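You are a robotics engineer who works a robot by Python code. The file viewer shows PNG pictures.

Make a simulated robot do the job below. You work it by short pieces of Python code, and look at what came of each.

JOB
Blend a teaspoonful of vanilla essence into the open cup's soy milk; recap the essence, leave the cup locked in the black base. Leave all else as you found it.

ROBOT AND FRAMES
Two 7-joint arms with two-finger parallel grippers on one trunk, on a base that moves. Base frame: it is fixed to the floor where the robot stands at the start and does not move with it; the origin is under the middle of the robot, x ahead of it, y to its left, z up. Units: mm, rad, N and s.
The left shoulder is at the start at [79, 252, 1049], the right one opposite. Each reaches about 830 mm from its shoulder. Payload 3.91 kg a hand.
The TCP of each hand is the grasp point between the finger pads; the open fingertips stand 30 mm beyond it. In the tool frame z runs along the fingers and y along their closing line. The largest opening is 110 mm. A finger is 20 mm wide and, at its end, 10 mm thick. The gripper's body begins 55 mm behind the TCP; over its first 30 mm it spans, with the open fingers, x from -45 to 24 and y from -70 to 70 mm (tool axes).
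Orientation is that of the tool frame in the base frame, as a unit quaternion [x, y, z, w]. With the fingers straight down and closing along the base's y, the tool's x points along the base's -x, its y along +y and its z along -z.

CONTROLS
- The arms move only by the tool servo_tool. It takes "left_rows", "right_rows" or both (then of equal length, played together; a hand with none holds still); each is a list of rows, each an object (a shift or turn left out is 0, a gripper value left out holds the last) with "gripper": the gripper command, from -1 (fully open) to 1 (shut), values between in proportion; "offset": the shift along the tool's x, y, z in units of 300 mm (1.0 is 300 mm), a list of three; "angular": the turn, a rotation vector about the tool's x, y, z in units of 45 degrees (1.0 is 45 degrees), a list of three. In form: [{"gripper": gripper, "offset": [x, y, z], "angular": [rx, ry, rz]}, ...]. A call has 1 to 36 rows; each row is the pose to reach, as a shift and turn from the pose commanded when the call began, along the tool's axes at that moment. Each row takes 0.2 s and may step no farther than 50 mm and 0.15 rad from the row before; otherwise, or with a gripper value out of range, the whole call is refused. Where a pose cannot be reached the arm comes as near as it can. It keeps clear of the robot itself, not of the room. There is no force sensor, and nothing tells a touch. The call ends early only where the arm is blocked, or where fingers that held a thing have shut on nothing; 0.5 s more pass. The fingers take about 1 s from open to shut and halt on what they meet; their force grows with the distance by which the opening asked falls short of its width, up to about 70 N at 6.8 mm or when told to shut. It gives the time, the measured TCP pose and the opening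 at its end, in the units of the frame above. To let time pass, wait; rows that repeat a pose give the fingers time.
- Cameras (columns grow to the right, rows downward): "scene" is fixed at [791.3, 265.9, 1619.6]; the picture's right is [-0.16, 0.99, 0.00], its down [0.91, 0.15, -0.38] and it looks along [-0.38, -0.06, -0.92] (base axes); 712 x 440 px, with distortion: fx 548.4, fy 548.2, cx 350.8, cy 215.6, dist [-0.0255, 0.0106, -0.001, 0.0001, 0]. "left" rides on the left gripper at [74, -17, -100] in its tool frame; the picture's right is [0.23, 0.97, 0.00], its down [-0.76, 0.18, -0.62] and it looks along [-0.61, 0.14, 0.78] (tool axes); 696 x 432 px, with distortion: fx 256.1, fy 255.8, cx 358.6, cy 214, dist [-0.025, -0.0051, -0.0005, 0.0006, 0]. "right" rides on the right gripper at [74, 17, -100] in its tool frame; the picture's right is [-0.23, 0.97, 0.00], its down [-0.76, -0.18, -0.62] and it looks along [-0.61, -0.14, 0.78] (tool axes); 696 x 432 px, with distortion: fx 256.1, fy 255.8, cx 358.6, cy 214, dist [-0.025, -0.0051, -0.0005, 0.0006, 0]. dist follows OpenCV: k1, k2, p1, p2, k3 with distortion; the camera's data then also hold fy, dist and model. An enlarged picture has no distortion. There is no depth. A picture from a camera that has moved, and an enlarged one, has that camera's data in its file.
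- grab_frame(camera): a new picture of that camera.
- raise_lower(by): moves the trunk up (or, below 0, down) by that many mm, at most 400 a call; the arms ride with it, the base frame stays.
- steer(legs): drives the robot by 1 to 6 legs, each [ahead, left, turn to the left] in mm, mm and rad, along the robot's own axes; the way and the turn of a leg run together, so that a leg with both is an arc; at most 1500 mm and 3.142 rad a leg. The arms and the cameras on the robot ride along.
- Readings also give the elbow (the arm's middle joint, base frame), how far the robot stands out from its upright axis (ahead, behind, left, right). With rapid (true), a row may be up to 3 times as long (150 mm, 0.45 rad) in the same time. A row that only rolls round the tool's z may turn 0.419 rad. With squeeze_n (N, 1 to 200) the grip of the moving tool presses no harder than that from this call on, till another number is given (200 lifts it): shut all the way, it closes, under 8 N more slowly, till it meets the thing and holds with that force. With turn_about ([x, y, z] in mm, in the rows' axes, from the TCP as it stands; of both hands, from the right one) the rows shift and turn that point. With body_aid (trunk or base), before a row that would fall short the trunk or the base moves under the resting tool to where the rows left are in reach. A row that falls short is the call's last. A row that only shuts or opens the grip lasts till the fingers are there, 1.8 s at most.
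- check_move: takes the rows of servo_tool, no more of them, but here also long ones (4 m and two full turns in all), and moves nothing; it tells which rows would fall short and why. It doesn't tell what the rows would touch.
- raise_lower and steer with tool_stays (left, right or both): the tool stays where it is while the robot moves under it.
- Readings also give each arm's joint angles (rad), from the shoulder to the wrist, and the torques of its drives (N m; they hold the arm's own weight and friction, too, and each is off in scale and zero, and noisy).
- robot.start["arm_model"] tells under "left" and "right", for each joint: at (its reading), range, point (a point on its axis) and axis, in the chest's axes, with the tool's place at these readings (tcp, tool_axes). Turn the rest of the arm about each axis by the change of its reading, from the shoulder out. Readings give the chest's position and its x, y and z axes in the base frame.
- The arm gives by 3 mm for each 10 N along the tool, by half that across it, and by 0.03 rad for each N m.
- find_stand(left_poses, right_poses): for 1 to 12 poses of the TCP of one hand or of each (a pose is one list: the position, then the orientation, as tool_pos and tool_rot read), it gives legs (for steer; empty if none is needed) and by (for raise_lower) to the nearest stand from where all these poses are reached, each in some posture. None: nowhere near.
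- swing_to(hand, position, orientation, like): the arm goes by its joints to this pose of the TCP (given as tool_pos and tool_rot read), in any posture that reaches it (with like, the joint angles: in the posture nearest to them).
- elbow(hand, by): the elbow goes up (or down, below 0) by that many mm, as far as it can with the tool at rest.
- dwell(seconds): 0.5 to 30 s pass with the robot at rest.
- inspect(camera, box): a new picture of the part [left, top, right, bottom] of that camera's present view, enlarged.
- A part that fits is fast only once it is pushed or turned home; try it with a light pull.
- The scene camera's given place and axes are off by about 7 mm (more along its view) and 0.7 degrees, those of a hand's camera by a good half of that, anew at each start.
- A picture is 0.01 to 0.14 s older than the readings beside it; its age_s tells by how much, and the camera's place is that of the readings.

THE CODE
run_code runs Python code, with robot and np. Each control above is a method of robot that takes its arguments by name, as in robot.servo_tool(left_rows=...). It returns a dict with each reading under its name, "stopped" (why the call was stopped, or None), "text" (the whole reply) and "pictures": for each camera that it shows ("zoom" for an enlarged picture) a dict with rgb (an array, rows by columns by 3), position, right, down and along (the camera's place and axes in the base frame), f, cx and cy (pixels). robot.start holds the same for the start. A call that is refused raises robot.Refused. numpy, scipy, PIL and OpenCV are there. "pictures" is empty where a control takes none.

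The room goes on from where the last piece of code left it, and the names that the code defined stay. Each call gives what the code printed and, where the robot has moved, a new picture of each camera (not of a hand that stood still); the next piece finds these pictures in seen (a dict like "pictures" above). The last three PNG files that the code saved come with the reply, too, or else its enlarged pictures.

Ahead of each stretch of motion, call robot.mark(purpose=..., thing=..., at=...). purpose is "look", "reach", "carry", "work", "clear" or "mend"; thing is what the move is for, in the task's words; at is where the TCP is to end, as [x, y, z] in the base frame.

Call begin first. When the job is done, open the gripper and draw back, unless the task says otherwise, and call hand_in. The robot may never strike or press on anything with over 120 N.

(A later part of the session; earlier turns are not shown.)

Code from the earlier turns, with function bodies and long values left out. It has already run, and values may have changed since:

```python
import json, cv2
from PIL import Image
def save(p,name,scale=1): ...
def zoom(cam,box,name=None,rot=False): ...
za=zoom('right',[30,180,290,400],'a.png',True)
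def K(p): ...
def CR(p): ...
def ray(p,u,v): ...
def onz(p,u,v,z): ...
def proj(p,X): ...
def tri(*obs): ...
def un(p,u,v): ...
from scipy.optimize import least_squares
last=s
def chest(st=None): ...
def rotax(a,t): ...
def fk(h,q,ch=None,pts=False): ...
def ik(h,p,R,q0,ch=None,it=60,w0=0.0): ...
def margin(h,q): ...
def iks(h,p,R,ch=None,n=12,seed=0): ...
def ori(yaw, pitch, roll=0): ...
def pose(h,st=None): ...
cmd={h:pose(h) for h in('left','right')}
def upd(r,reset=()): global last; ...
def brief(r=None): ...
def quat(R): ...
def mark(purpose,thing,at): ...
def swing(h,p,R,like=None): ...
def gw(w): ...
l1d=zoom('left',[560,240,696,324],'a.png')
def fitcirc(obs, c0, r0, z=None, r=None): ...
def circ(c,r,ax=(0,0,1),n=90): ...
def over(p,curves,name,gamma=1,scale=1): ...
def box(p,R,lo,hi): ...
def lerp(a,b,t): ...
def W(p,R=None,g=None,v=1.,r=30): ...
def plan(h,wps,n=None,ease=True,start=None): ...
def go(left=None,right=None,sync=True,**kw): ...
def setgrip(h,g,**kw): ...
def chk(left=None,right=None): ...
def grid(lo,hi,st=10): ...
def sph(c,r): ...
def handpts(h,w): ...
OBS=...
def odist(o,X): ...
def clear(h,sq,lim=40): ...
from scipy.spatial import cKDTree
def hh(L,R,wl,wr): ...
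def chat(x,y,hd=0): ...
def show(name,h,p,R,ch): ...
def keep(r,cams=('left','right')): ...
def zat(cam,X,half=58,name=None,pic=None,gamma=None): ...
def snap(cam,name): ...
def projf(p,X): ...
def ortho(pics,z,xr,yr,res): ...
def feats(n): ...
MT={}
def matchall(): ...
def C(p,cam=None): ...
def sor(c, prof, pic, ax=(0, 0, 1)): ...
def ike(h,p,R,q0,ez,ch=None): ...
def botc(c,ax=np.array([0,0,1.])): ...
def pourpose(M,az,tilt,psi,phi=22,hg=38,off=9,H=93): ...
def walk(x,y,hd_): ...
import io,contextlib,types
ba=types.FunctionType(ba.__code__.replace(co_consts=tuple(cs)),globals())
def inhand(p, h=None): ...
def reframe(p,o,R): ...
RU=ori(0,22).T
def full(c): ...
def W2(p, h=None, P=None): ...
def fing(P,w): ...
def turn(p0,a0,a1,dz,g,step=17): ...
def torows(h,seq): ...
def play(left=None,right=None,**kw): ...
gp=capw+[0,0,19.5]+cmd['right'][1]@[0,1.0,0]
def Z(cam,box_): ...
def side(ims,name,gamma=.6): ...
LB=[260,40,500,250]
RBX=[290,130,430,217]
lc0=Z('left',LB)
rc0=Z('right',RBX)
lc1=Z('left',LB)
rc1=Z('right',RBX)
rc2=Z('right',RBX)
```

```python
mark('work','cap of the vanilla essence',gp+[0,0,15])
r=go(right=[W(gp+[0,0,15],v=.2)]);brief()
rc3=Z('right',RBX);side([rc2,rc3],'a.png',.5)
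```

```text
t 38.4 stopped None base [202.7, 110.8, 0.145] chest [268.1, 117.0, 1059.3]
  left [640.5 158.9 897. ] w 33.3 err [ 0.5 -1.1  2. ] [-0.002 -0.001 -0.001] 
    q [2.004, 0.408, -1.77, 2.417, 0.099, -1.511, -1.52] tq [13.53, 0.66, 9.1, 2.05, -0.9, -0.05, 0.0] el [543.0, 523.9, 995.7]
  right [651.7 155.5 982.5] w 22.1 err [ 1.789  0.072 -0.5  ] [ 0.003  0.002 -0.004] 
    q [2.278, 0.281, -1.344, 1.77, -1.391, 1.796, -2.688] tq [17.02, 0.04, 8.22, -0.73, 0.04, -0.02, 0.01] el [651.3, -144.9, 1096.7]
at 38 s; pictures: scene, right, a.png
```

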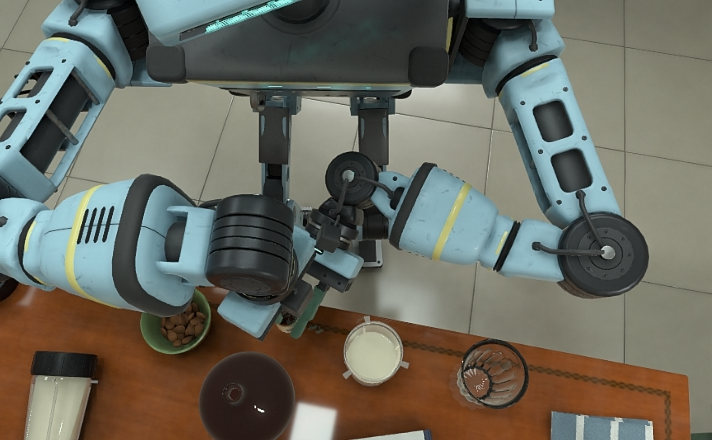

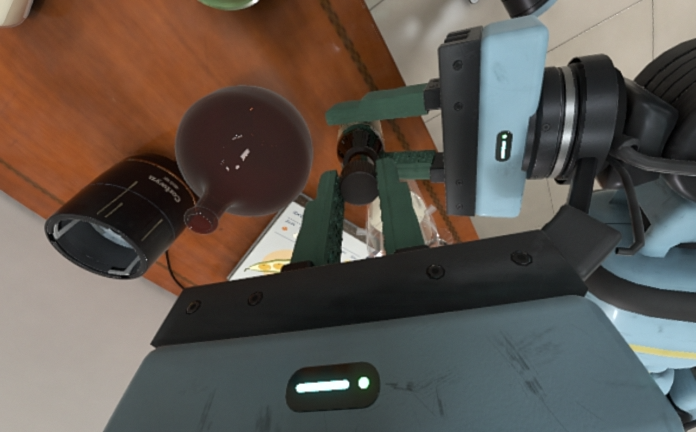

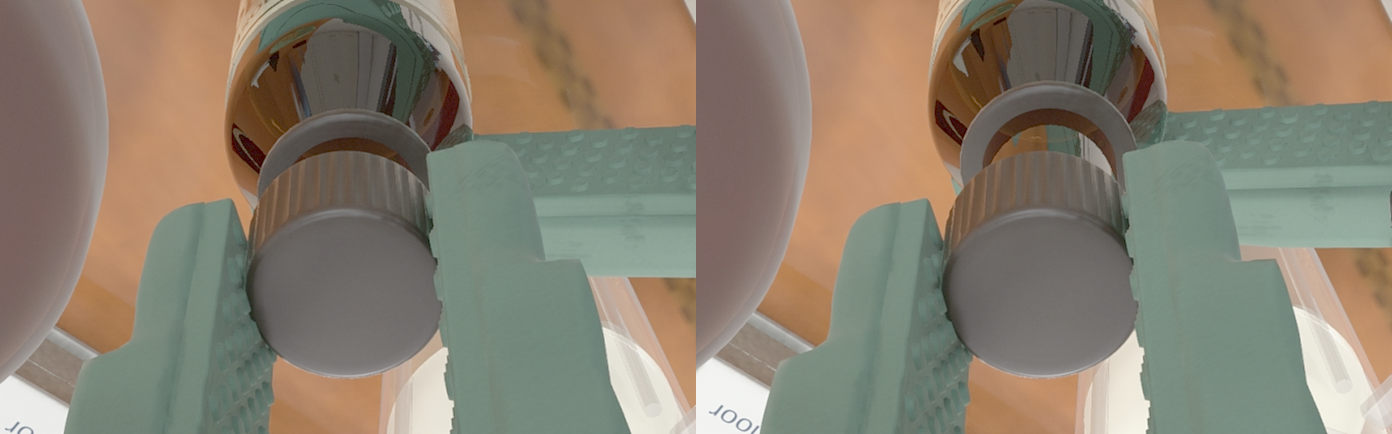

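```python
CAPP=np.array([655,-125,793.5]);GP_UNCAP=gp.copy()
wR=[W(gp+[0,0,45],v=.4,r=15),W([660,20,990],ori(215,90),r=80),W(CAPP+[0,0,60],ori(170,90),r=50),W(CAPP,v=.3)]
sq=plan('right',wR);print(min(hh(cmd['left'],x,34,24) for x in sq),clear('right',sq))
t=robot.check_move(right_rows=torows('right',sq))['text'];print(t)
if t.startswith('every'):
    mark('carry','cap of the vanilla essence',CAPP)
    r=play(right=sq);brief()
    rc4=Z('right',RBX);s4=zat('scene',[655,-125,770],60);side([rc4,s4],'a.png',.6)
    lc2=Z('left',[310,60,470,160]);over(lc2,[],'b.png',.55)
```

```text
18.3 {'almond': 27, 'table': 3, 'cup2': 3}
every row is in reach
t 42.0 stopped None base [202.7, 110.8, 0.145] chest [268.3, 116.9, 1058.8]
  left [640.6 158.8 896.9] w 33.3 err [ 0.6 -1.2  1.9] [-0.002 -0.001 -0.001] 
    q [2.004, 0.407, -1.768, 2.417, 0.101, -1.513, -1.522] tq [13.97, 1.0, 9.07, 1.8, -0.92, 0.06, 0.03] el [543.0, 523.9, 995.7]
  right [ 655.3 -124.4  792.4] w 22.1 err [ 0.3  0.6 -1.1] [0.    0.002 0.002] 
    q [2.012, 1.176, -1.634, 2.218, -1.726, 1.45, -1.768] tq [11.23, 1.36, 7.26, 1.84, -0.1, -0.22, 0.1] el [516.2, -397.6, 1023.0]
at 42 s; pictures: scene, right, a.png, b.png
```

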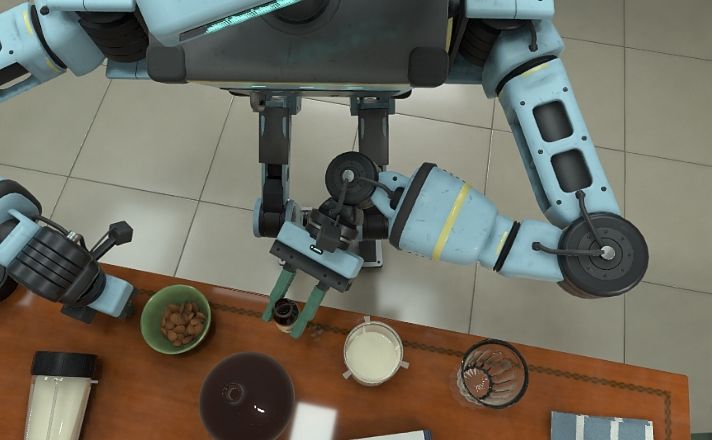

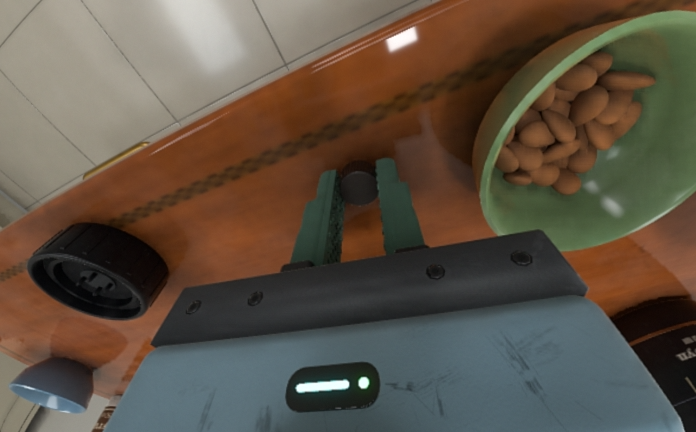

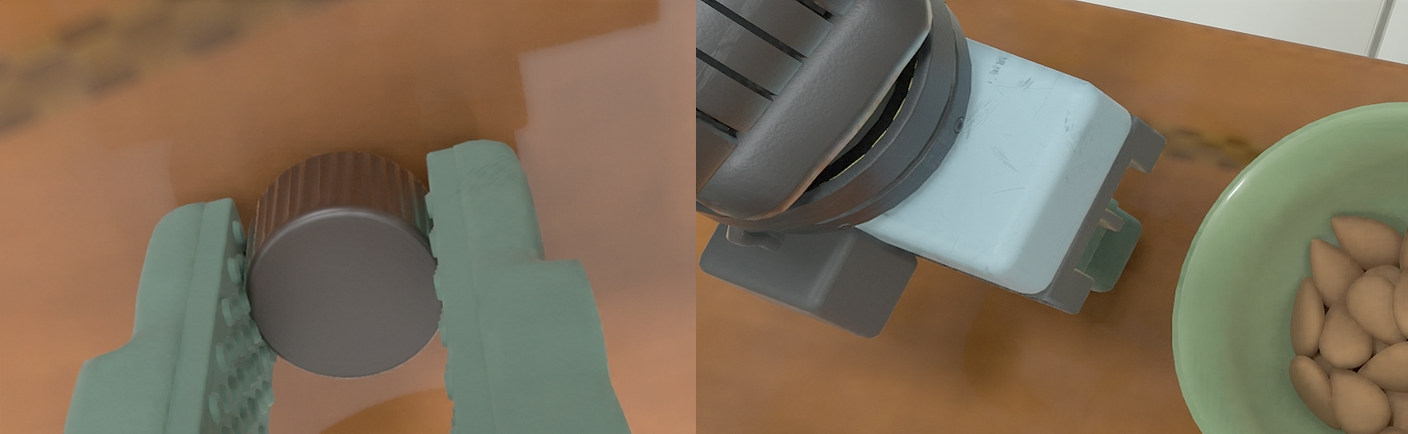

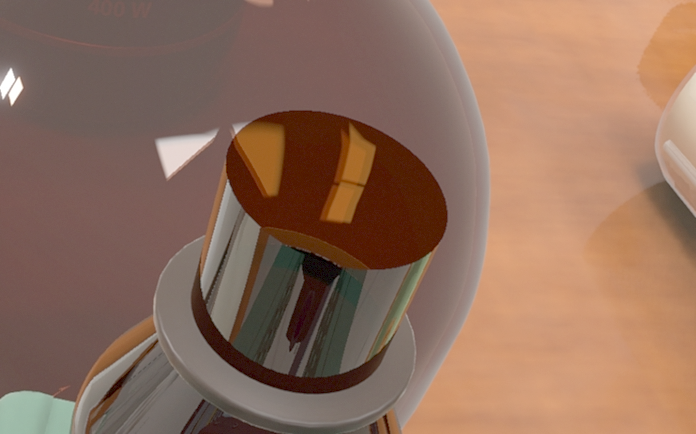

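```python
snap('right','R4');r4lid=zat('right',[643,-342,780],85)
mark('clear','cap of the vanilla essence',CAPP+[0,0,60])
r=setgrip('right',gw(40))
rc5=Z('right',RBX);side([rc4,rc5],'a.png',.6)
PS=np.array([637,-585,850.])
wR=[W(CAPP+[-5,0,90],v=.6,r=50),W([640,-350,915],ori(125,95),r=150),W(PS,ori(96,102),gw(34),v=.8)]
sq=plan('right',wR);print(clear('right',sq))
t=robot.check_move(right_rows=torows('right',sq))['text'];print(t)
if t.startswith('every'):
    mark('reach','teaspoon',PS)
    r=play(right=sq);brief()
    R5=snap('right','R5');R5['cam']='right';r5s=zat('right',[638,-650,765],150,'b.png',gamma=.8);P5=cmd['right']
```

```text
{'almond': 18, 'table': 16, 'cup2': 7}
every row is in reach
t 46.5 stopped None base [202.7, 110.8, 0.145] chest [268.0, 116.9, 1059.4]
  left [640.5 158.9 897. ] w 33.3 err [ 0.5 -1.1  2. ] [-0.002 -0.001 -0.001] 
    q [2.0, 0.408, -1.768, 2.417, 0.099, -1.511, -1.522] tq [14.02, 0.51, 9.2, 1.92, -0.89, -0.01, -0.01] el [543.0, 523.9, 995.7]
  right [ 635.2 -585.3  847.5] w 34.1 err [-1.8 -0.3 -2.5] [0.004 0.001 0.001] 
    q [2.152, 1.768, -1.616, 1.442, -1.765, 1.475, -1.841] tq [3.73, 0.33, 8.22, 0.86, -0.31, -0.2, 0.09] el [336.0, -461.6, 1049.2]
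at 46 s; pictures: scene, right, a.png, b.png
```

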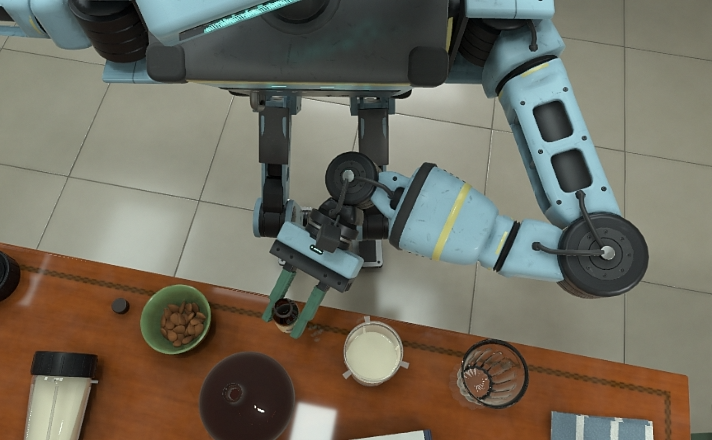

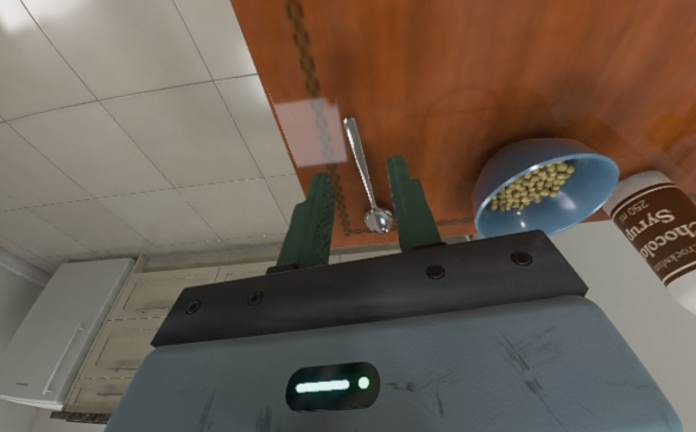

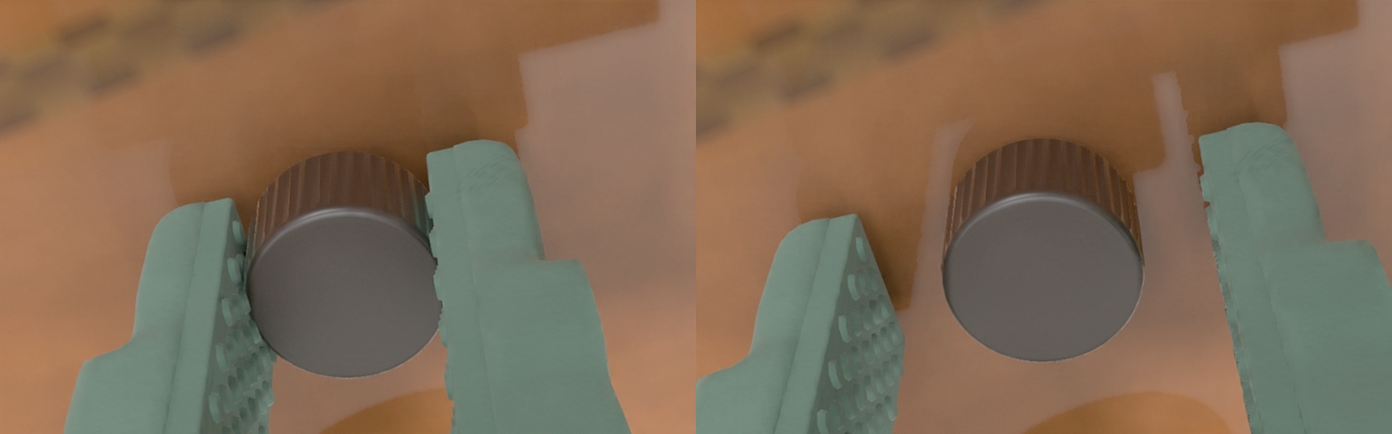

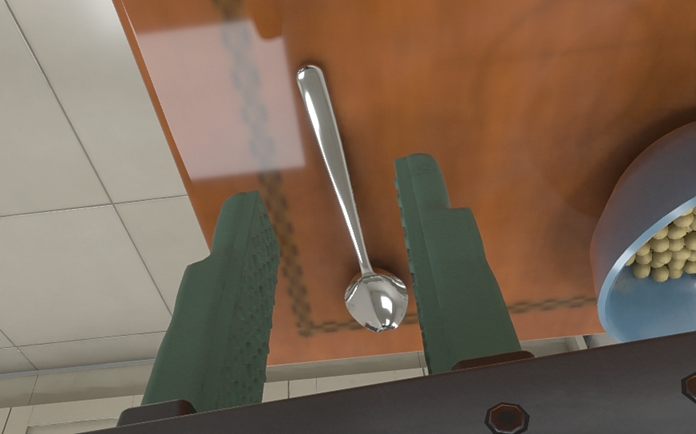

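```python
with contextlib.redirect_stdout(io.StringIO()): matchall()
print({k:len(v) for k,v in MT.items() if k[0] in('R4','R5') and len(v)>3})
ba()
capfit=fitcirc([(reframe(inhand(rc5),np.zeros(3),ori(0,90).T),[(u-696,v) for u,v in[(943,280),(960,325),(1000,354),(1045,361),(1095,349),(1130,318),(1143,275),(1125,225),(1085,198),(1040,191),(990,203),(955,235)]])],[0,0,-23],12,r=12);print(capfit)
print(fitcirc([(reframe(inhand(rc5),np.zeros(3),ori(0,90).T),[(u-696,v) for u,v in[(957,185),(985,155),(1040,138),(1095,153),(1128,185)]])],[0,0,-37],12,r=12))
r5a=Z('right',[300,105,420,180]);r5b=Z('right',[320,170,440,245]);side([r5a,r5b],'a.png',.8)
def crop(p,b,sc_,gamma=.8): return cv2.resize((255*(p['rgb'][b[1]:b[3],b[0]:b[2]]/255.)**gamma).astype(np.uint8),None,fx=sc_,fy=sc_,interpolation=cv2.INTER_CUBIC)
Image.fromarray(np.vstack([crop(l1d,[430,195,650,285],5),cv2.resize(za['rgb'][::-1,::-1][250:305,385:495],None,fx=10,fy=10,interpolation=cv2.INTER_CUBIC)])).save('b.png')
```

```text
{('R4', 'R1'): 17, ('R4', 'L0'): 9, ('R5', 'R1'): 6, ('R5', 'R0'): 8}
scene [-0.299  5.058  2.333] [ 8.594 -1.643 -3.609] sd [1.247 2.684 1.091] [3.113 1.345 0.694]
left [1.271 1.288 2.752] [-0.63  -0.102  2.456] sd [0.155 0.39  0.906] [0.875 0.795 0.634]
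right [-0.214 -0.093 -7.114] [  0.373 -10.501  10.19 ] sd [0.166 0.39  0.906] [0.96  0.875 0.705]
planes [  0.    758.741 779.38 ] [0.937 1.114] screws [ 23.088  45.858  25.161 -63.822] 1.6842252978738899 rms 0.39167458021937773 view max 1.5113889126647457
(array([ -1.496,   0.329, -23.62 ,  12.   ]), 0.05)
(array([ -0.653,   0.192, -35.023,  12.   ]), 0.04)
at 46 s; pictures: a.png, b.png
```

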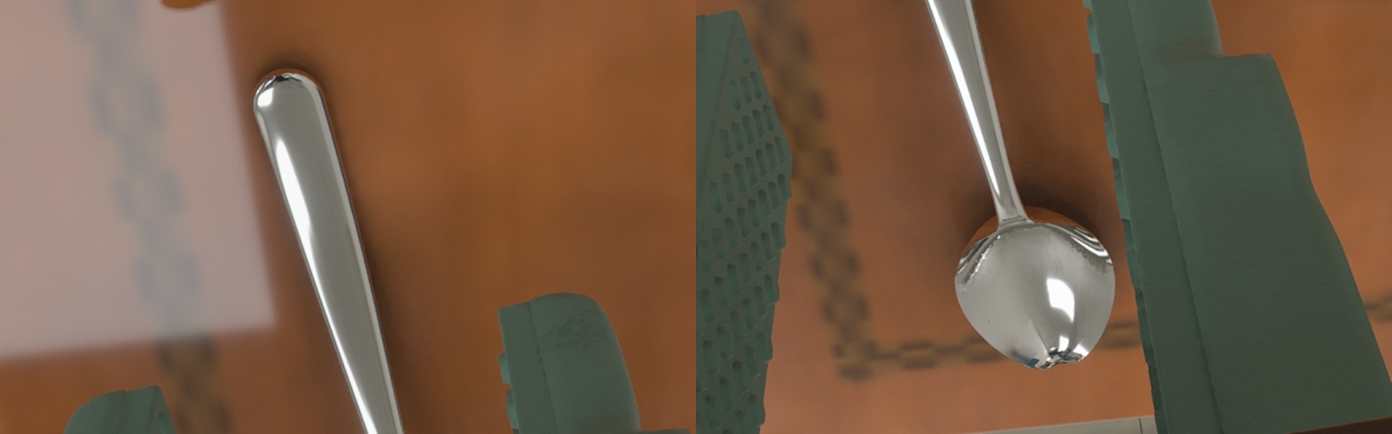

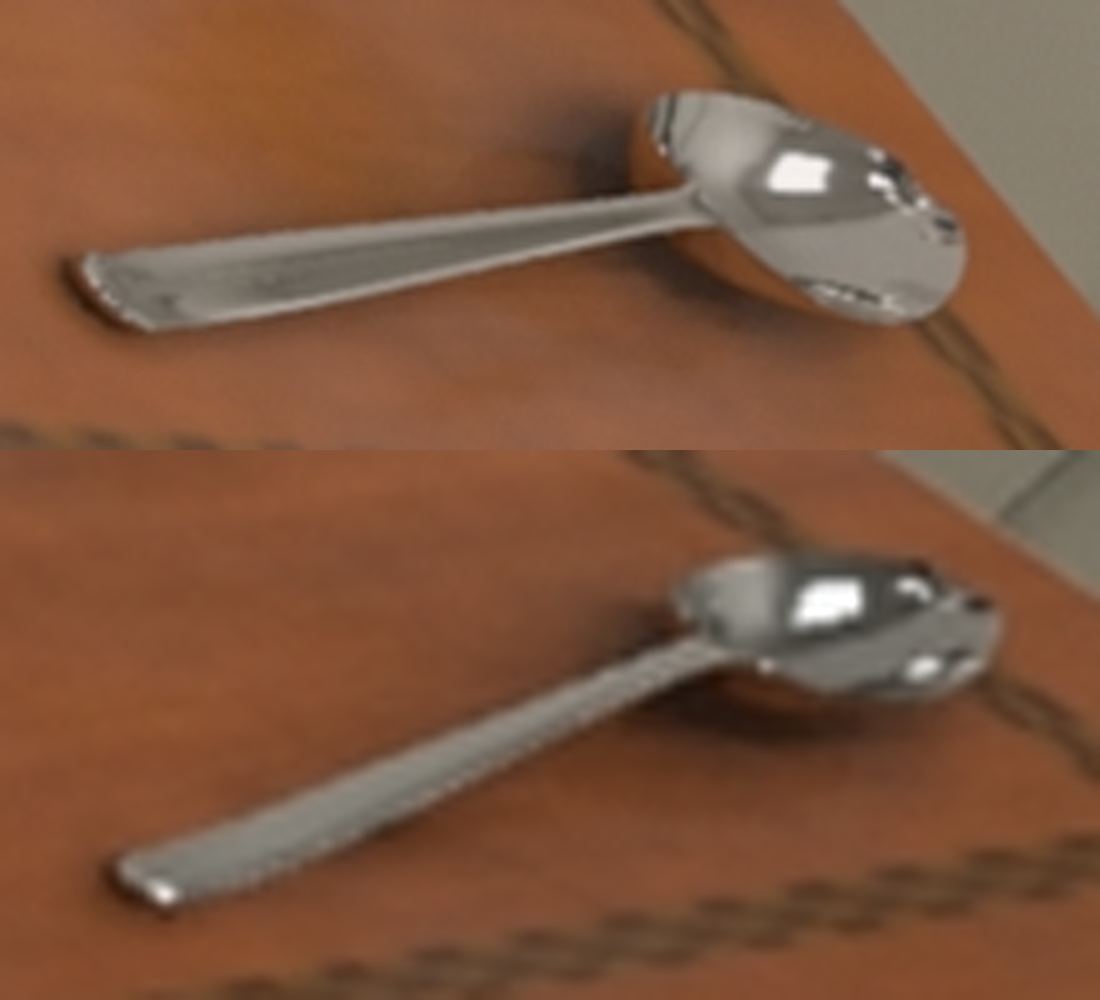

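```python
ZT=757.5
for nm,f in(('cmd',lambda p:W2(p,P=P5)),('ba',C)):
    a,b=f(r5a),f(r5b)
    print(nm,'end',onz(a,282,72,ZT+2),'h1',onz(a,255,105,ZT+2.5),onz(a,324,92,ZT+2.5),'h2',onz(a,288,215,ZT+4),onz(a,352,200,ZT+4),'h3',onz(a,324,325,ZT+6),onz(a,378,313,ZT+6),'\n neck',onz(b,317,222,ZT+10),'tip',onz(b,350,368,ZT+13),'sides',onz(b,259,285,ZT+11),onz(b,419,272,ZT+11))
print('tri end',tri((C(r5a),282,72),un(C(za),398.5,294)),'neck',tri((C(r5b),317,222),un(C(za),457,269.5)),'tip',tri((C(r5b),350,368),un(C(za),484,265)))
print('tri end',tri((C(r5a),282,72),(C(l1d),450,255)),'neck',tri((C(r5b),317,222),(C(l1d),571,235)),'tip',tri((C(r5b),350,368),(C(l1d),614,232)))
```

```text
cmd end [ 633.276 -584.849  759.5  ] h1 [ 629.048 -588.588  760.   ] [ 638.269 -588.222  760.   ] h2 [ 630.74  -604.935  761.5  ] [ 639.852 -604.024  761.5  ] h3 [ 633.105 -623.17   763.5  ] [ 641.241 -622.356  763.5  ] 
 neck [ 643.758 -682.755  767.5  ] tip [ 646.443 -723.982  770.5  ] sides [ 631.742 -697.146  768.5  ] [ 661.027 -699.068  768.5  ]
ba end [ 631.969 -584.646  759.5  ] h1 [ 627.809 -588.344  760.   ] [ 636.909 -587.95   760.   ] h2 [ 629.533 -604.434  761.5  ] [ 638.521 -603.502  761.5  ] h3 [ 631.927 -622.362  763.5  ] [ 639.949 -621.528  763.5  ] 
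 neck [ 642.613 -680.837  767.5  ] tip [ 645.378 -721.21   770.5  ] sides [ 630.824 -694.998  768.5  ] [ 659.661 -696.754  768.5  ]
tri end (array([ 631.37 , -585.365,  759.199]), [0.7, 0.7]) neck (array([ 642.562, -677.518,  770.515]), [0.1, 0.1]) tip (array([ 645.225, -729.006,  765.53 ]), [0.5, 0.5])
tri end (array([ 632.233, -578.029,  771.891]), [0.6, 0.6]) neck (array([ 642.175, -656.835,  788.756]), [0.7, 0.7]) tip (array([ 644.942, -693.3  ,  790.37 ]), [0.3, 0.3])
at 46 s; pictures: none, as the robot has not moved
```

```python
OBS['table']=('b',915,0,0,320,760,ZT);OBS['cup2']=('b',815,-150,np.radians(12),85,45,845)
RS=ori(96.15,100);GS=np.array([636.4,-620.5,ZT+5.5]);pS=GS-26.3*RS[:,2];print(pS)
wR=[W(pS+[-1,6,22],RS,gw(26),v=.5,r=15),W(pS,v=.2)]
mark('reach','teaspoon',pS)
r=go(right=wR);brief()
r6=Z('right',[270,110,470,260]);over(inhand(r6),[np.array([[-100,0,26.3+100*.09],[40,0,26.3-40*.09]])],'a.png',.7)
```

```text
[ 635.911 -615.959  788.9  ]
t 48.2 stopped None base [202.7, 110.8, 0.145] chest [267.8, 117.4, 1059.5]
  left [640.3 159.2 897. ] w 33.3 err [ 0.3 -0.8  2. ] [ 0.    -0.001 -0.   ] 
    q [2.0, 0.408, -1.768, 2.416, 0.098, -1.511, -1.522] tq [13.48, 1.18, 8.85, 1.92, -0.92, 0.0, -0.02] el [543.0, 523.9, 995.7]
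  right [ 634.7 -616.3  791.6] w 26.2 err [-1.211 -0.341  2.7  ] [ 0.002  0.001 -0.004] 
    q [2.063, 1.702, -1.731, 1.25, -1.646, 1.274, -1.95] tq [3.42, 1.29, 5.27, 0.62, 0.18, -0.13, 0.13] el [354.6, -459.8, 1044.4]
at 48 s; pictures: scene, right, a.png
```

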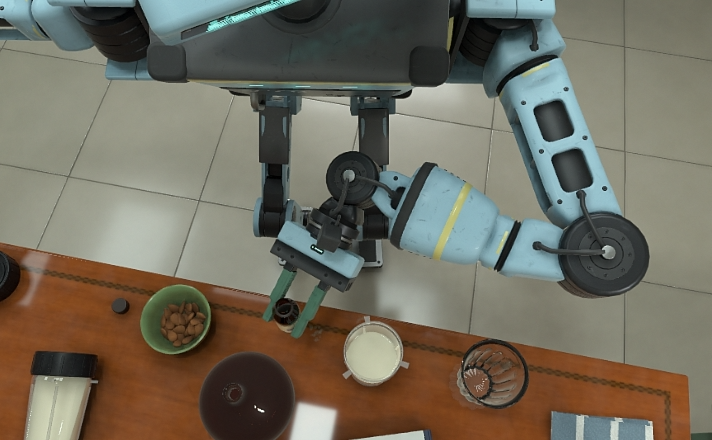

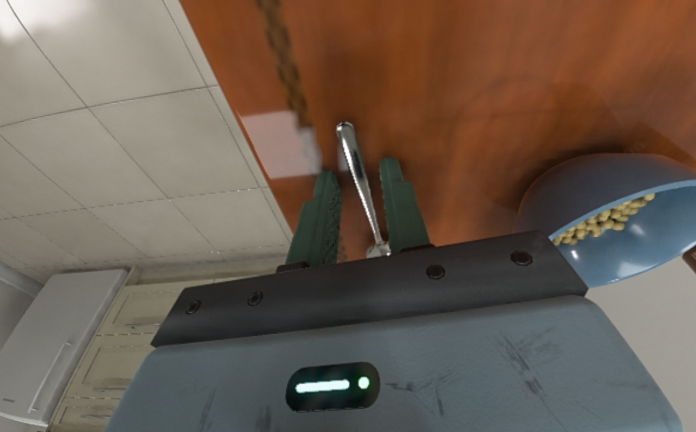

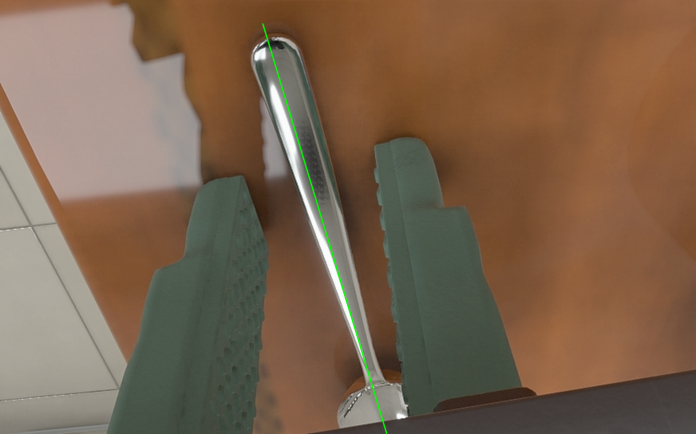

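```python
pS2=pS+[0.8,0,1.8]
r=play(right=[(pS2,RS,gw(18)),(pS2,RS,1)],squeeze_n=60);brief()
r7=Z('right',[270,110,470,260])
if 5<last['right_gripper_width']<12:
    mark('carry','teaspoon',pS2+[0,10,70])
    r=go(right=[W(pS2+[0,10,70],v=.5)]);brief()
r8=Z('right',[270,110,470,260]);side([r7,r8],'a.png',.7)
```

```text
t 49.2 stopped None base [202.7, 110.8, 0.145] chest [267.8, 117.3, 1059.4]
  left [640.3 159.2 897.1] w 33.3 err [ 0.3 -0.8  2.1] [ 0.    -0.001 -0.   ] 
    q [2.0, 0.408, -1.768, 2.416, 0.099, -1.511, -1.522] tq [14.05, 1.05, 9.07, 1.43, -0.88, 0.01, 0.08] el [543.0, 523.9, 995.7]
  right [ 635.1 -616.6  791.6] w 6.7 err [-1.611 -0.641  0.9  ] [ 0.002  0.001 -0.001] 
    q [2.061, 1.7, -1.73, 1.244, -1.644, 1.276, -1.955] tq [3.27, 1.43, 5.59, 0.31, 0.13, -0.28, 0.1] el [357.9, -460.1, 1044.0]
t 50.6 stopped None base [202.7, 110.8, 0.145] chest [268.1, 116.9, 1059.4]
  left [640.6 158.8 897. ] w 33.3 err [ 0.6 -1.2  2. ] [-0.002 -0.001 -0.001] 
    q [2.0, 0.408, -1.768, 2.416, 0.099, -1.511, -1.522] tq [13.86, 1.17, 8.9, 2.14, -0.88, 0.03, 0.02] el [543.0, 523.9, 995.7]
  right [ 636.1 -606.3  858.5] w 6.7 err [-0.611 -0.341 -2.2  ] [ 0.002  0.001 -0.004] 
    q [2.096, 1.738, -1.538, 1.321, -1.717, 1.494, -1.939] tq [4.81, 1.21, 7.64, 0.62, -0.23, -0.22, 0.07] el [345.7, -465.0, 1052.7]
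at 51 s; pictures: scene, right, a.png
```

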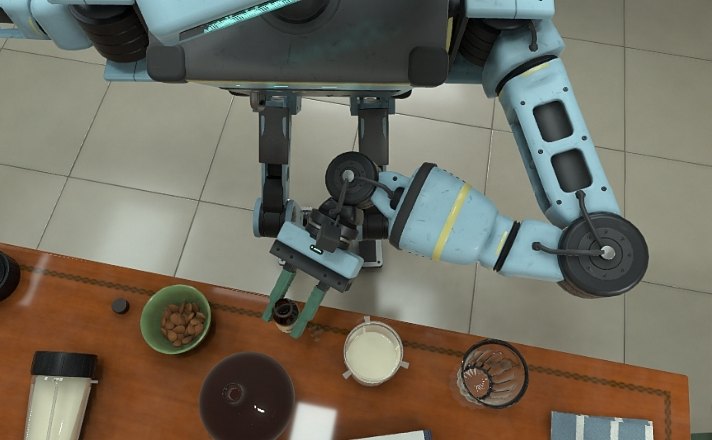

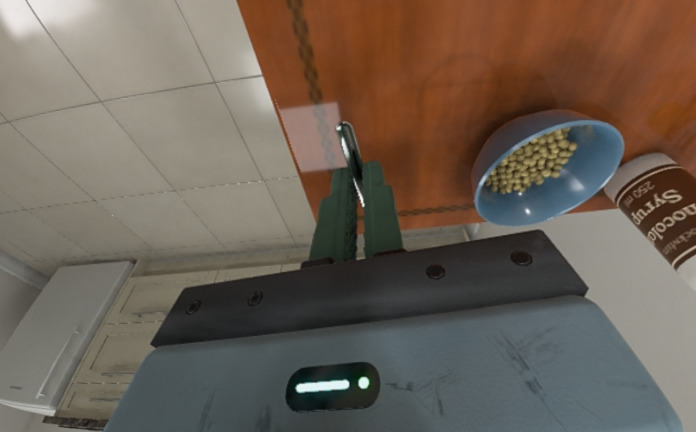

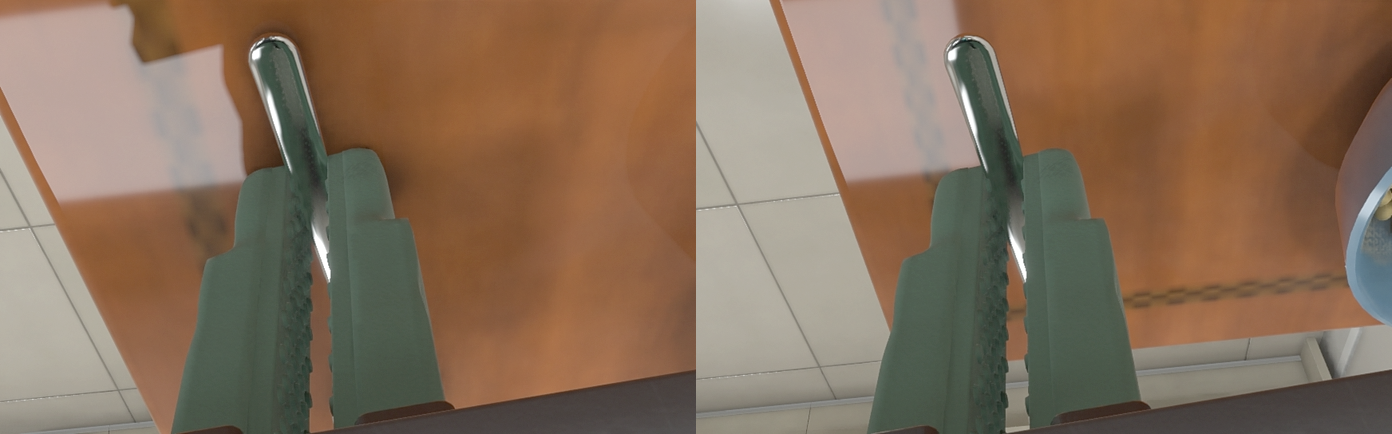

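```python
ZT=759;SPOON_HOME=(pS2.copy(),RS.copy())
pu=reframe(inhand(lc2),np.zeros(3),RU)
print('mouth',fitcirc([(pu,[(226,160),(245,124),(300,110),(370,127),(425,168),(447,215),(425,257),(375,269),(300,250),(245,205)])],[11,0,52],10,z=52))
dS=np.array([np.cos(np.radians(-83.85)),np.sin(np.radians(-83.85)),0])
SPC=RS.T@(83.5*dS+[0,0,-21]);MOUTH=np.array([11.3,0,52.])
CUP=np.array([678.5,275.5,898.5])
def spoonpose(c,beta,pitch=96,roll=0):
    d=[np.cos(np.radians(beta)),np.sin(np.radians(beta)),0];R=rotax(d,np.radians(roll))@ori(beta+180,pitch);return np.array(c,float)-R@SPC,R
def pour(Lp,tilt,az=5,psi=30):
    d=np.array([np.cos(np.radians(az)),np.sin(np.radians(az)),0]);R=ori(az-90+psi,22);lip=R@RU@MOUTH+9.5*d
    T=rotax([-d[1],d[0],0],np.radians(tilt));return np.array(Lp,float)-T@lip,T@R
BOTP=np.vstack([circ([11.3,0,z],r,n=16) for z,r in((-42,17),(-25,17),(-8,17),(8,17),(18,17),(35,12),(44,10),(52,10))])@RU.T
SPP=np.vstack([RS.T@(t*dS+w*np.cross([0,0,1],dS)+[0,0,z]) for t,w,z in[(x,0,-30+(x+32)*.08) for x in range(-32,64,8)]+[(83,15,-21),(83,-15,-21),(105,0,-20),(83,0,-31),(72,0,-28),(95,0,-28)]])
def clearx(h,sq,extra,lim=40):
    o={}
    for k,ob in OBS.items():
        d=min(odist(ob,p+extra@R.T) for p,R,*_ in sq)
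        if d<lim:o[k]=int(d)
    return o
def hh2(L,R,wl,wr,el,er): return round(float(cKDTree(L[0]+np.vstack([handpts('left',wl),el])@L[1].T).query(R[0]+np.vstack([handpts('right',wr),er])@R[1].T)[0].min()))
SC=np.array([679,276,925.]);SPP0=spoonpose(SC,58);LIP=SC+[-4,0,10]
print(SPP0[0])
for az,psi in((5,30),(-5,30),(-5,40),(5,20)):
    q=np.array(last['left_joint angles']);print(az,psi)
    for t in(0,45,70,85,100):
        P=pour(LIP+([-20,0,25] if t==45 else [-70,0,70] if t==0 else 0),t,az,psi);q,e,el=ike('left',*P,q,1030);print('  ',t,q,e,el,clear('left',[(*P,1)]),clearx('left',[P],BOTP),hh2(P,SPP0,34,7,BOTP,SPP))
```

```text
mouth (array([ 8.488,  0.081, 52.   ,  8.65 ]), 0.14)
[635.636 206.603 951.774]
5 30
   0 [ 2.001  1.259 -1.517  2.503  1.174 -0.388 -2.81 ] 8.8 [ 331.  692. 1031.] {'cup': 33} {'cup': 20} 13
   45 [ 2.024  1.079 -1.434  2.217  2.018 -0.794 -2.884] 0.0 [ 387.  672. 1030.] {'cup': 2} {'cup': 16} 31
   70 [ 2.049  0.957 -1.479  1.981  2.339 -1.014 -2.822] 0.0 [ 423.  652. 1030.] {'cup': -3} {'cup': 11} 8
   85 [ 2.055  0.902 -1.478  1.87   2.5   -1.151 -2.715] 0.0 [ 439.  642. 1030.] {'cup': 9} {'cup': 24} 11
   100 [ 2.063  0.845 -1.501  1.755  2.659 -1.268 -2.605] 0.0 [ 454.  631. 1030.] {'cup': 24} {'cup': 34} 12
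-5 30
   0 [ 1.984  1.263 -1.487  2.428 -1.367  0.391 -0.314] 0.0 [ 329.  692. 1030.] {'cup': 33} {'cup': 20} 15
   45 [ 2.031  1.044 -1.437  2.105 -0.932  0.932 -0.019] 0.0 [ 398.  667. 1030.] {'cup': 2} {'cup': 16} 31
   70 [ 2.055  0.9   -1.481  1.864 -0.719  1.192  0.148] 0.0 [ 439.  642. 1030.] {'cup': -3} {'cup': 11} 7
   85 [ 2.061  0.833 -1.48   1.75  -0.595  1.341  0.299] 0.0 [ 457.  628. 1030.] {'cup': 9} {'cup': 24} 10
   100 [ 2.069  0.766 -1.503  1.631 -0.462  1.469  0.446] 0.0 [ 474.  613. 1030.] {'cup': 24} {'cup': 34} 12
-5 40
   0 [ 1.998  1.265 -1.513  2.503  1.187 -0.386 -2.825] 8.4 [ 329.  692. 1031.] {'cup': 33} {'cup': 20} 15
   45 [ 2.02   1.04  -1.364  2.192  1.964 -0.96  -2.847] 0.0 [ 399.  666. 1030.] {'cup': 3} {'cup': 17} 30
   70 [ 2.046  0.881 -1.395  1.919  2.233 -1.241 -2.756] 0.0 [ 444.  638. 1030.] {'cup': -3} {'cup': 11} 7
   85 [ 2.053  0.8   -1.391  1.777  2.38  -1.41  -2.643] 0.0 [ 466.  621. 1030.] {'cup': 9} {'cup': 24} 10
   100 [ 2.062  0.719 -1.414  1.628  2.528 -1.557 -2.526] 0.0 [ 485.  603. 1030.] {'cup': 24} {'cup': 34} 12
5 20
   0 [ 1.987  1.258 -1.49   2.43  -1.383  0.389 -0.297] 0.0 [ 331.  692. 1030.] {'cup': 33} {'cup': 20} 13
   45 [ 2.038  1.077 -1.515  2.13  -0.825  0.78  -0.117] 0.0 [ 388.  671. 1030.] {'cup': 3} {'cup': 17} 31
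   70 [ 2.062  0.967 -1.577  1.928 -0.57   0.98   0.025] 0.0 [ 421.  654. 1030.] {'cup': -2, 'glass1': 32} {'cup': 11} 9
   85 [ 2.066  0.924 -1.58   1.846 -0.439  1.095  0.172] 0.0 [ 433.  646. 1030.] {'cup': 10, 'glass1': 35} {'cup': 24} 11
   100 [ 2.073  0.881 -1.601  1.763 -0.302  1.191  0.316] 0.0 [ 445.  638. 1030.] {'cup': 25, 'glass1': 34} {'cup': 34} 13
at 51 s; pictures: none, as the robot has not moved
```

```python
MOUTH=np.array([11.3,0,49.5]);SC=np.array([674,275,938.]);SPP0=spoonpose(SC,60);LIP=SC+[-4,0,10]
PRE=pour(LIP+[-22,-2,28],45)
wL=[W([630,185,960],ori(-30,22),v=.5,r=40),W(*pour(LIP+[-55,-20,55],15),v=.5,r=40),W(*PRE,v=.5)]
wR=[W([620,-420,980],ori(135,98),r=200),W([590,-50,1020],ori(205,96),r=200),W(SPP0[0]+[-20,-60,30],SPP0[1],v=.8,r=40),W(*SPP0,v=.5)]
sl=plan('left',wL);sr=plan('right',wR);print(len(sl),len(sr));n=max(len(sl),len(sr));sl+=[sl[-1]]*(n-len(sl));sr+=[sr[-1]]*(n-len(sr))
print([hh2(a,b,34,7,BOTP,SPP) for a,b in zip(sl,sr)],clear('left',sl),clearx('left',sl,BOTP),clear('right',sr),clearx('right',sr,SPP))
ex=[(*pour(LIP,t),1) for t in(65,75,85,100)];print([hh(x,SPP0,34,7) for x in ex],clear('left',ex),clearx('left',ex,BOTP))
print(robot.check_move(left_rows=torows('left',sl+ex+[sl[-1]]*2),right_rows=torows('right',sr+[sr[-1]]*5+[(*spoonpose(SC,60,roll=-70),1)]))['text'])
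```

```text
20 25
[590, 569, 546, 525, 506, 488, 472, 455, 434, 407, 381, 355, 323, 290, 260, 223, 184, 147, 112, 79, 49, 28, 22, 27, 31] {'cup': 20, 'vase': 38} {'cup': 28, 'vase': 35} {} {'cup': 29}
[np.float64(20.9), np.float64(20.7), np.float64(18.2), np.float64(20.0)] {'cup': 5} {'cup': 19}
left hand would fall short: row 4, 5, 6, 7, 8, 9, 10, 11, 12, 13, 14 (row 4: joint 4 at its end (1 is at the shoulder); short by 16.0 mm and 0.052 rad; another posture of the arm reaches the last pose; with body_aid the robot looks for a place from which the rows are in reach)
right hand would fall short: row 31 (row 31: the arm would meet the robot's body; short by 11.0 mm and 0.524 rad; no clear posture reaches the last pose from here; it does with the base 0.0 mm ahead and 100.0 to the left and the trunk moved by 150.0; with body_aid the robot looks for a place from which the rows are in reach)
at 51 s; pictures: scene
```

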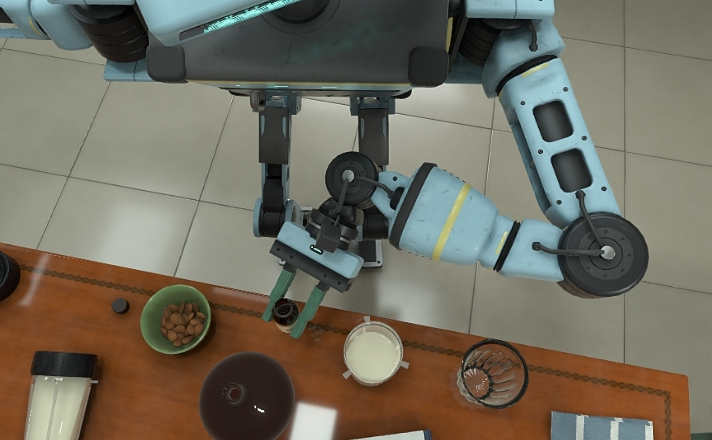

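```python
PRE=pour(LIP+[-18,-2,26],50)
wL=[W([668,185,975],ori(-30,22),v=.55,r=50),W(*pour(LIP+[5,-10,85],18),v=.55,r=60),W(*PRE,v=.55)]
sl=plan('left',wL);sr=plan('right',wR);print(len(sl),len(sr));n=max(len(sl),len(sr));sl+=[sl[-1]]*(n-len(sl));sr+=[sr[-1]]*(n-len(sr))
print([hh2(a,b,34,7,BOTP,SPP) for a,b in zip(sl,sr)],clear('left',sl),clearx('left',sl,BOTP),clear('right',sr),clearx('right',sr,SPP))
t=robot.check_move(left_rows=torows('left',sl+ex),right_rows=torows('right',sr+[sr[-1]]*4))['text'];print(t)
if t.startswith('every'):
    mark('carry','teaspoon and vanilla essence to the open cup',SPP0[0])
    r=play(left=sl,right=sr);brief()
    ss0=zat('scene',SC,60,'a.png',gamma=.8);ls0=zat('left',SC,110,'b.png',gamma=.8)
```

```text
20 25
[589, 566, 542, 524, 508, 492, 477, 463, 437, 412, 386, 355, 322, 290, 259, 219, 180, 143, 109, 77, 48, 27, 19, 25, 28] {'cup': 21, 'vase': 34} {'cup': 27, 'vase': 26} {} {'cup': 29}
every row is in reach
t 56.0 stopped None base [202.7, 110.8, 0.145] chest [268.1, 117.1, 1059.2]
  left [604.4 278.5 954.6] w 33.3 err [ 0.729 -0.095  0.812] [ 0.001 -0.003 -0.006] 
    q [2.295, 1.056, -1.676, 2.189, 2.218, -0.764, -2.92] tq [12.21, 1.02, 10.03, -0.26, 0.28, 0.6, -0.03] el [391.1, 668.9, 1073.7]
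  right [635.7 204.8 964.1] w 6.7 err [ 2.616  0.668 -0.674] [-0.004 -0.001 -0.004] 
    q [2.278, 0.19, -1.395, 1.775, -1.475, 1.663, -2.436] tq [16.06, 0.6, 7.67, -0.24, -0.2, -0.28, 0.1] el [651.4, -115.9, 1095.1]
at 56 s; pictures: scene, right, left, a.png, b.png
```

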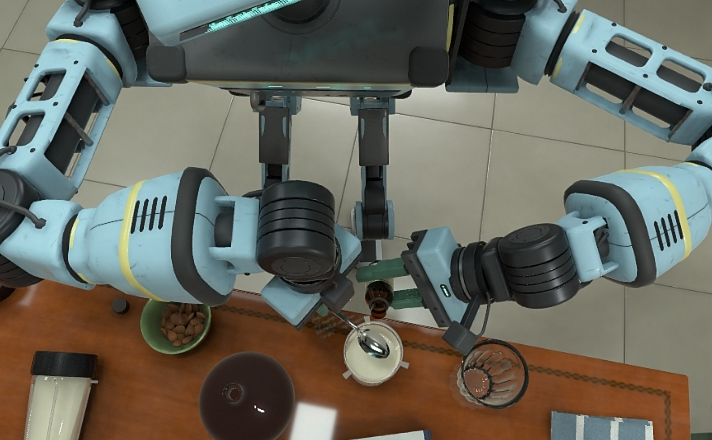

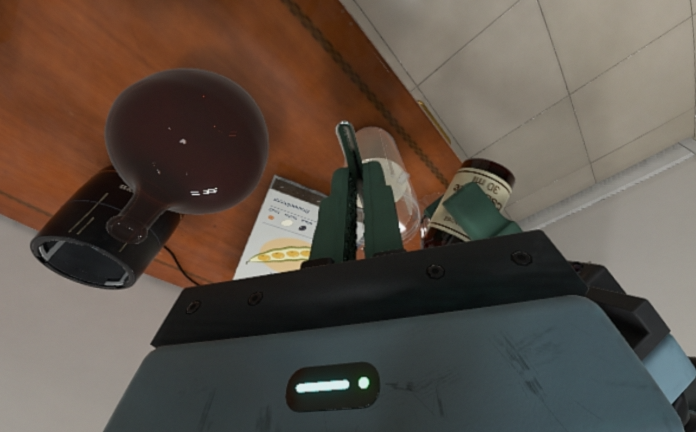

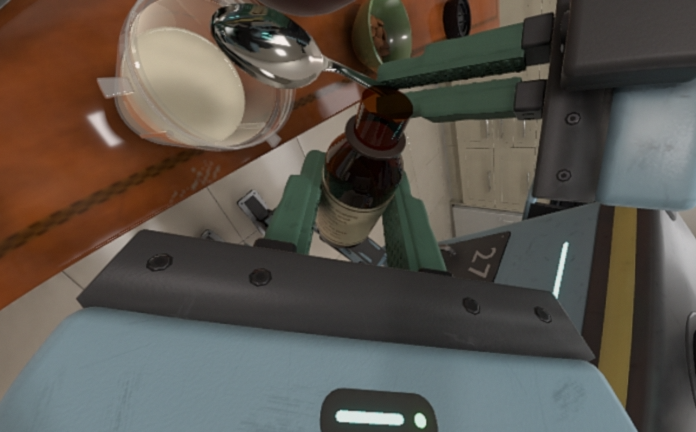

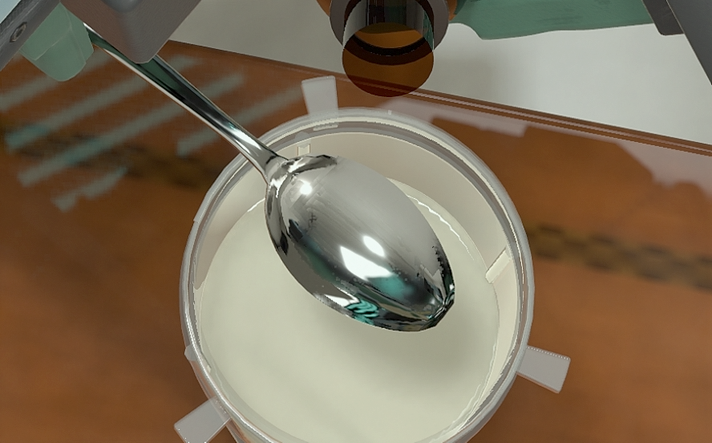

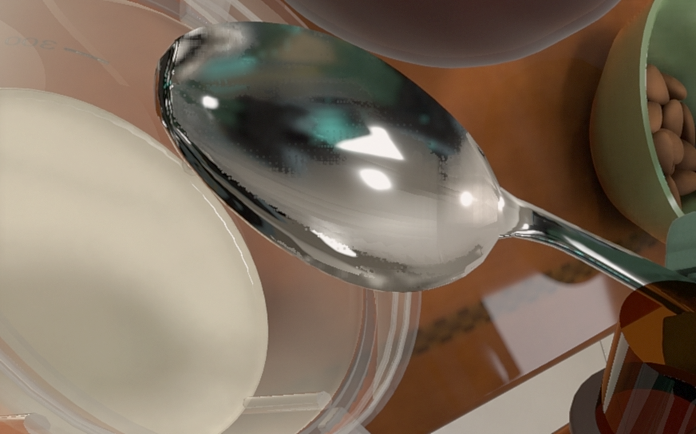

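```python
from scipy.interpolate import splprep,splev
from scipy.ndimage import map_coordinates,gaussian_filter
def snapc(p,pts,n=40,rng=4):
    tck,_=splprep(np.array(pts,float).T,s=0,k=3);u=np.linspace(0,1,n);X=np.array(splev(u,tck)).T;T=np.array(splev(u,tck,der=1)).T;N=np.c_[T[:,1],-T[:,0]];N/=np.linalg.norm(N,axis=1)[:,None]
    im=gaussian_filter(p['rgb'].astype(float),(.8,.8,0));ts=np.linspace(-rng,rng,8*rng+1);o=[]
    for x,nn in zip(X,N):
        Q=x+np.outer(ts,nn);v=np.array([map_coordinates(im[...,c],Q[:,::-1].T,order=1) for c in range(3)]);g=np.linalg.norm(np.gradient(v,axis=1),axis=0)*np.exp(-ts**2/(2*rng**2));o.append(x+nn*ts[g.argmax()])
    return np.array(o)
sA=snapc(ss0,[(305,156),(330,155),(360,163),(390,180),(417,208),(440,242),(453,275),(454,298)],25);sB=snapc(ss0,[(435,326),(415,331),(380,327),(345,315),(312,293),(283,260),(268,228),(265,200)],25)
lA=snapc(ls0,[(485,155),(455,115),(410,75),(350,43),(290,26),(230,21),(195,27)],25);lB=snapc(ls0,[(156,75),(156,100),(163,130),(190,172),(230,210),(280,248),(340,279),(400,292),(450,285),(480,266)],25)
Ls=W2(ls0);Ss=C(ss0)
def onp(p,pts,c,nrm):
    o=[]
    for u,v in pts:
        a,r_=ray(p,u,v);o.append(a+r_*((c-a)@nrm)/(r_@nrm))
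    return np.array(o)
bd=np.array([.5,.866,0]);bl=np.array([-.866,.5,0])
def sres(x,out=False):
    nrm=np.array([0,0,1.])-x[1]*bd-x[2]*bl;c=SC+[0,0,x[0]];r_=[];O=[]
    for s_,l_ in((sB,lA),(sA,lB)):
        A=onp(Ss,s_,c,nrm)-SC+[x[3],x[4],0];B=onp(Ls,l_,c,nrm)-SC;f=np.polyfit(A@bd,A@bl,6);t=np.clip(B@bd,(A@bd).min()-.5,(A@bd).max()+.5)
        r_+=[(np.polyval(f,t)-B@bl)/np.hypot(1,np.polyval(np.polyder(f),t)),t-B@bd];O+=[A,B]
    if out:return O
    return np.r_[np.concatenate(r_)/.15,x[3:]/2]
f=least_squares(sres,np.zeros(5),loss='soft_l1');print(f.x,np.degrees(f.x[1:3]),np.sqrt(np.diag(np.linalg.inv(f.jac.T@f.jac))),np.sqrt(np.mean(f.fun**2)))
O=sres(f.x,True);im=np.full((500,700,3),255,np.uint8)
for k,A in enumerate(O):
    for a in A: cv2.circle(im,(int(350+12*a@bd),int(250-12*a@bl)),3,(255,0,0) if k%2 else (0,0,255),-1)
cv2.drawMarker(im,(350,250),(0,0,0));Image.fromarray(im).save('a.png')
print('mouth in scene',onz(Ss,388,62,(cmd['left'][0]+cmd['left'][1]@RU@MOUTH)[2]),cmd['left'][0]+cmd['left'][1]@RU@MOUTH, Ls['position'])
print('neck',tri((Ss,277,171),(Ls,503,213)),'tip',tri((Ss,446,313),(Ls,167,47)))
lb0=Z('left',[270,70,470,260]);over(lb0,[],'b.png',.5)
```

```text
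[-0.491 -0.066  0.002 -2.298 -0.203] [-3.804  0.087] [0.567 0.006 0.012 0.153 0.389] 2.944238391815393
mouth in scene [647.909 274.406 981.277] [645.917 272.468 981.277] [ 664.539  347.343 1035.096]
neck (array([663.873, 255.365, 940.953]), [1.0, 1.0]) tip (array([687.519, 293.831, 941.881]), [0.4, 0.4])
at 56 s; pictures: a.png, b.png
```

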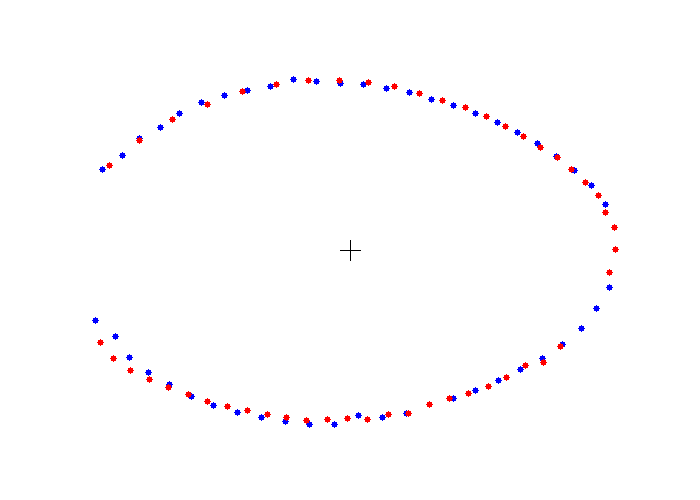

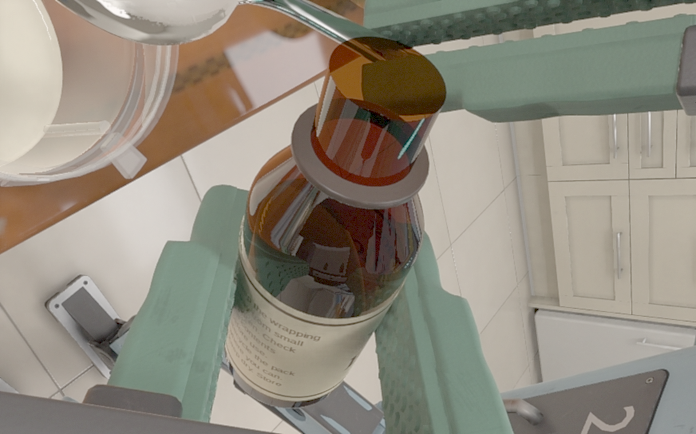

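```python
from scipy.optimize import brentq
nrm=np.array([0,0,1.])
for s_,l_,nm in((sB,lA,'far'),(sA,lB,'near')):
    A=onp(Ss,s_,SC,nrm)-SC+[f.x[3],f.x[4],0];pf=np.polyfit(A@bd,A@bl,6);o=[]
    for u,v in l_:
        g=lambda z:(lambda B:np.polyval(pf,np.clip(B@bd,-21,21))-B@bl)(onz(Ls,u,v,SC[2]+z)-SC)
        try: z=brentq(g,-6,6);o.append((round(float((onz(Ls,u,v,SC[2]+z)-SC)@bd)),round(z,1)))
        except Exception: pass
    print(nm,o)
# by symmetry, left camera alone
def sym(x):
    n_=np.array([0,0,1.])-x[0]*bd;c=SC+[0,0,-.5]
    A=onp(Ls,lA,c,n_)-SC;B=onp(Ls,lB,c,n_)-SC;pf=np.polyfit(B@bd,B@bl-x[1],6);t=A@bd;m=(t>(B@bd).min())&(t<(B@bd).max())
    return np.where(m,np.polyval(pf,t)+(A@bl-x[1]),0)
g=least_squares(sym,[0,0]);print(np.degrees(g.x[0]),g.x[1],np.sqrt(np.mean(g.fun**2)))
# outline carried back to the table, for slopes 0 and +4 deg
A=np.vstack([O[2],O[0]]);cur=[]
for sl_ in(0,4):
    c=np.array([644.6,-701.5,770.]);cur.append(c+np.outer(A@bd,dS+[0,0,np.radians(sl_)])+np.outer(A@bl,np.cross([0,0,1],dS)))
over(W2(r5b,P=P5),cur,'a.png',.9,2)
```

```text
far [(-20, 1.9), (-19, 2.0), (-18, 1.6), (-16, 1.2), (-15, 0.8), (-13, 0.4), (-12, 0.1), (-10, -0.2), (-9, -0.5), (-7, -0.7), (-6, -0.7), (-4, -0.7), (-2, -1.1), (-1, -1.1), (1, -0.7), (3, -1.1), (5, -0.6), (6, -1.3), (8, -1.5), (10, -1.5), (11, -1.7), (13, -2.0), (14, -3.2), (16, -1.2), (17, -2.8)]
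near [(24, 3.1), (22, 0.2), (21, -2.1), (20, -1.9), (18, -1.9), (17, -2.0), (16, -1.6), (14, -1.7), (13, -1.7), (11, -1.9), (9, -1.8), (7, -1.7), (5, -1.7), (3, -1.7), (1, -1.5), (-1, -1.1), (-4, -0.6), (-6, 0.2), (-8, 1.1), (-10, 3.2), (-16, -1.6), (-18, -0.3)]
-5.081152555604046 -0.1822151615085178 0.3716050143367465
at 56 s; pictures: a.png
```

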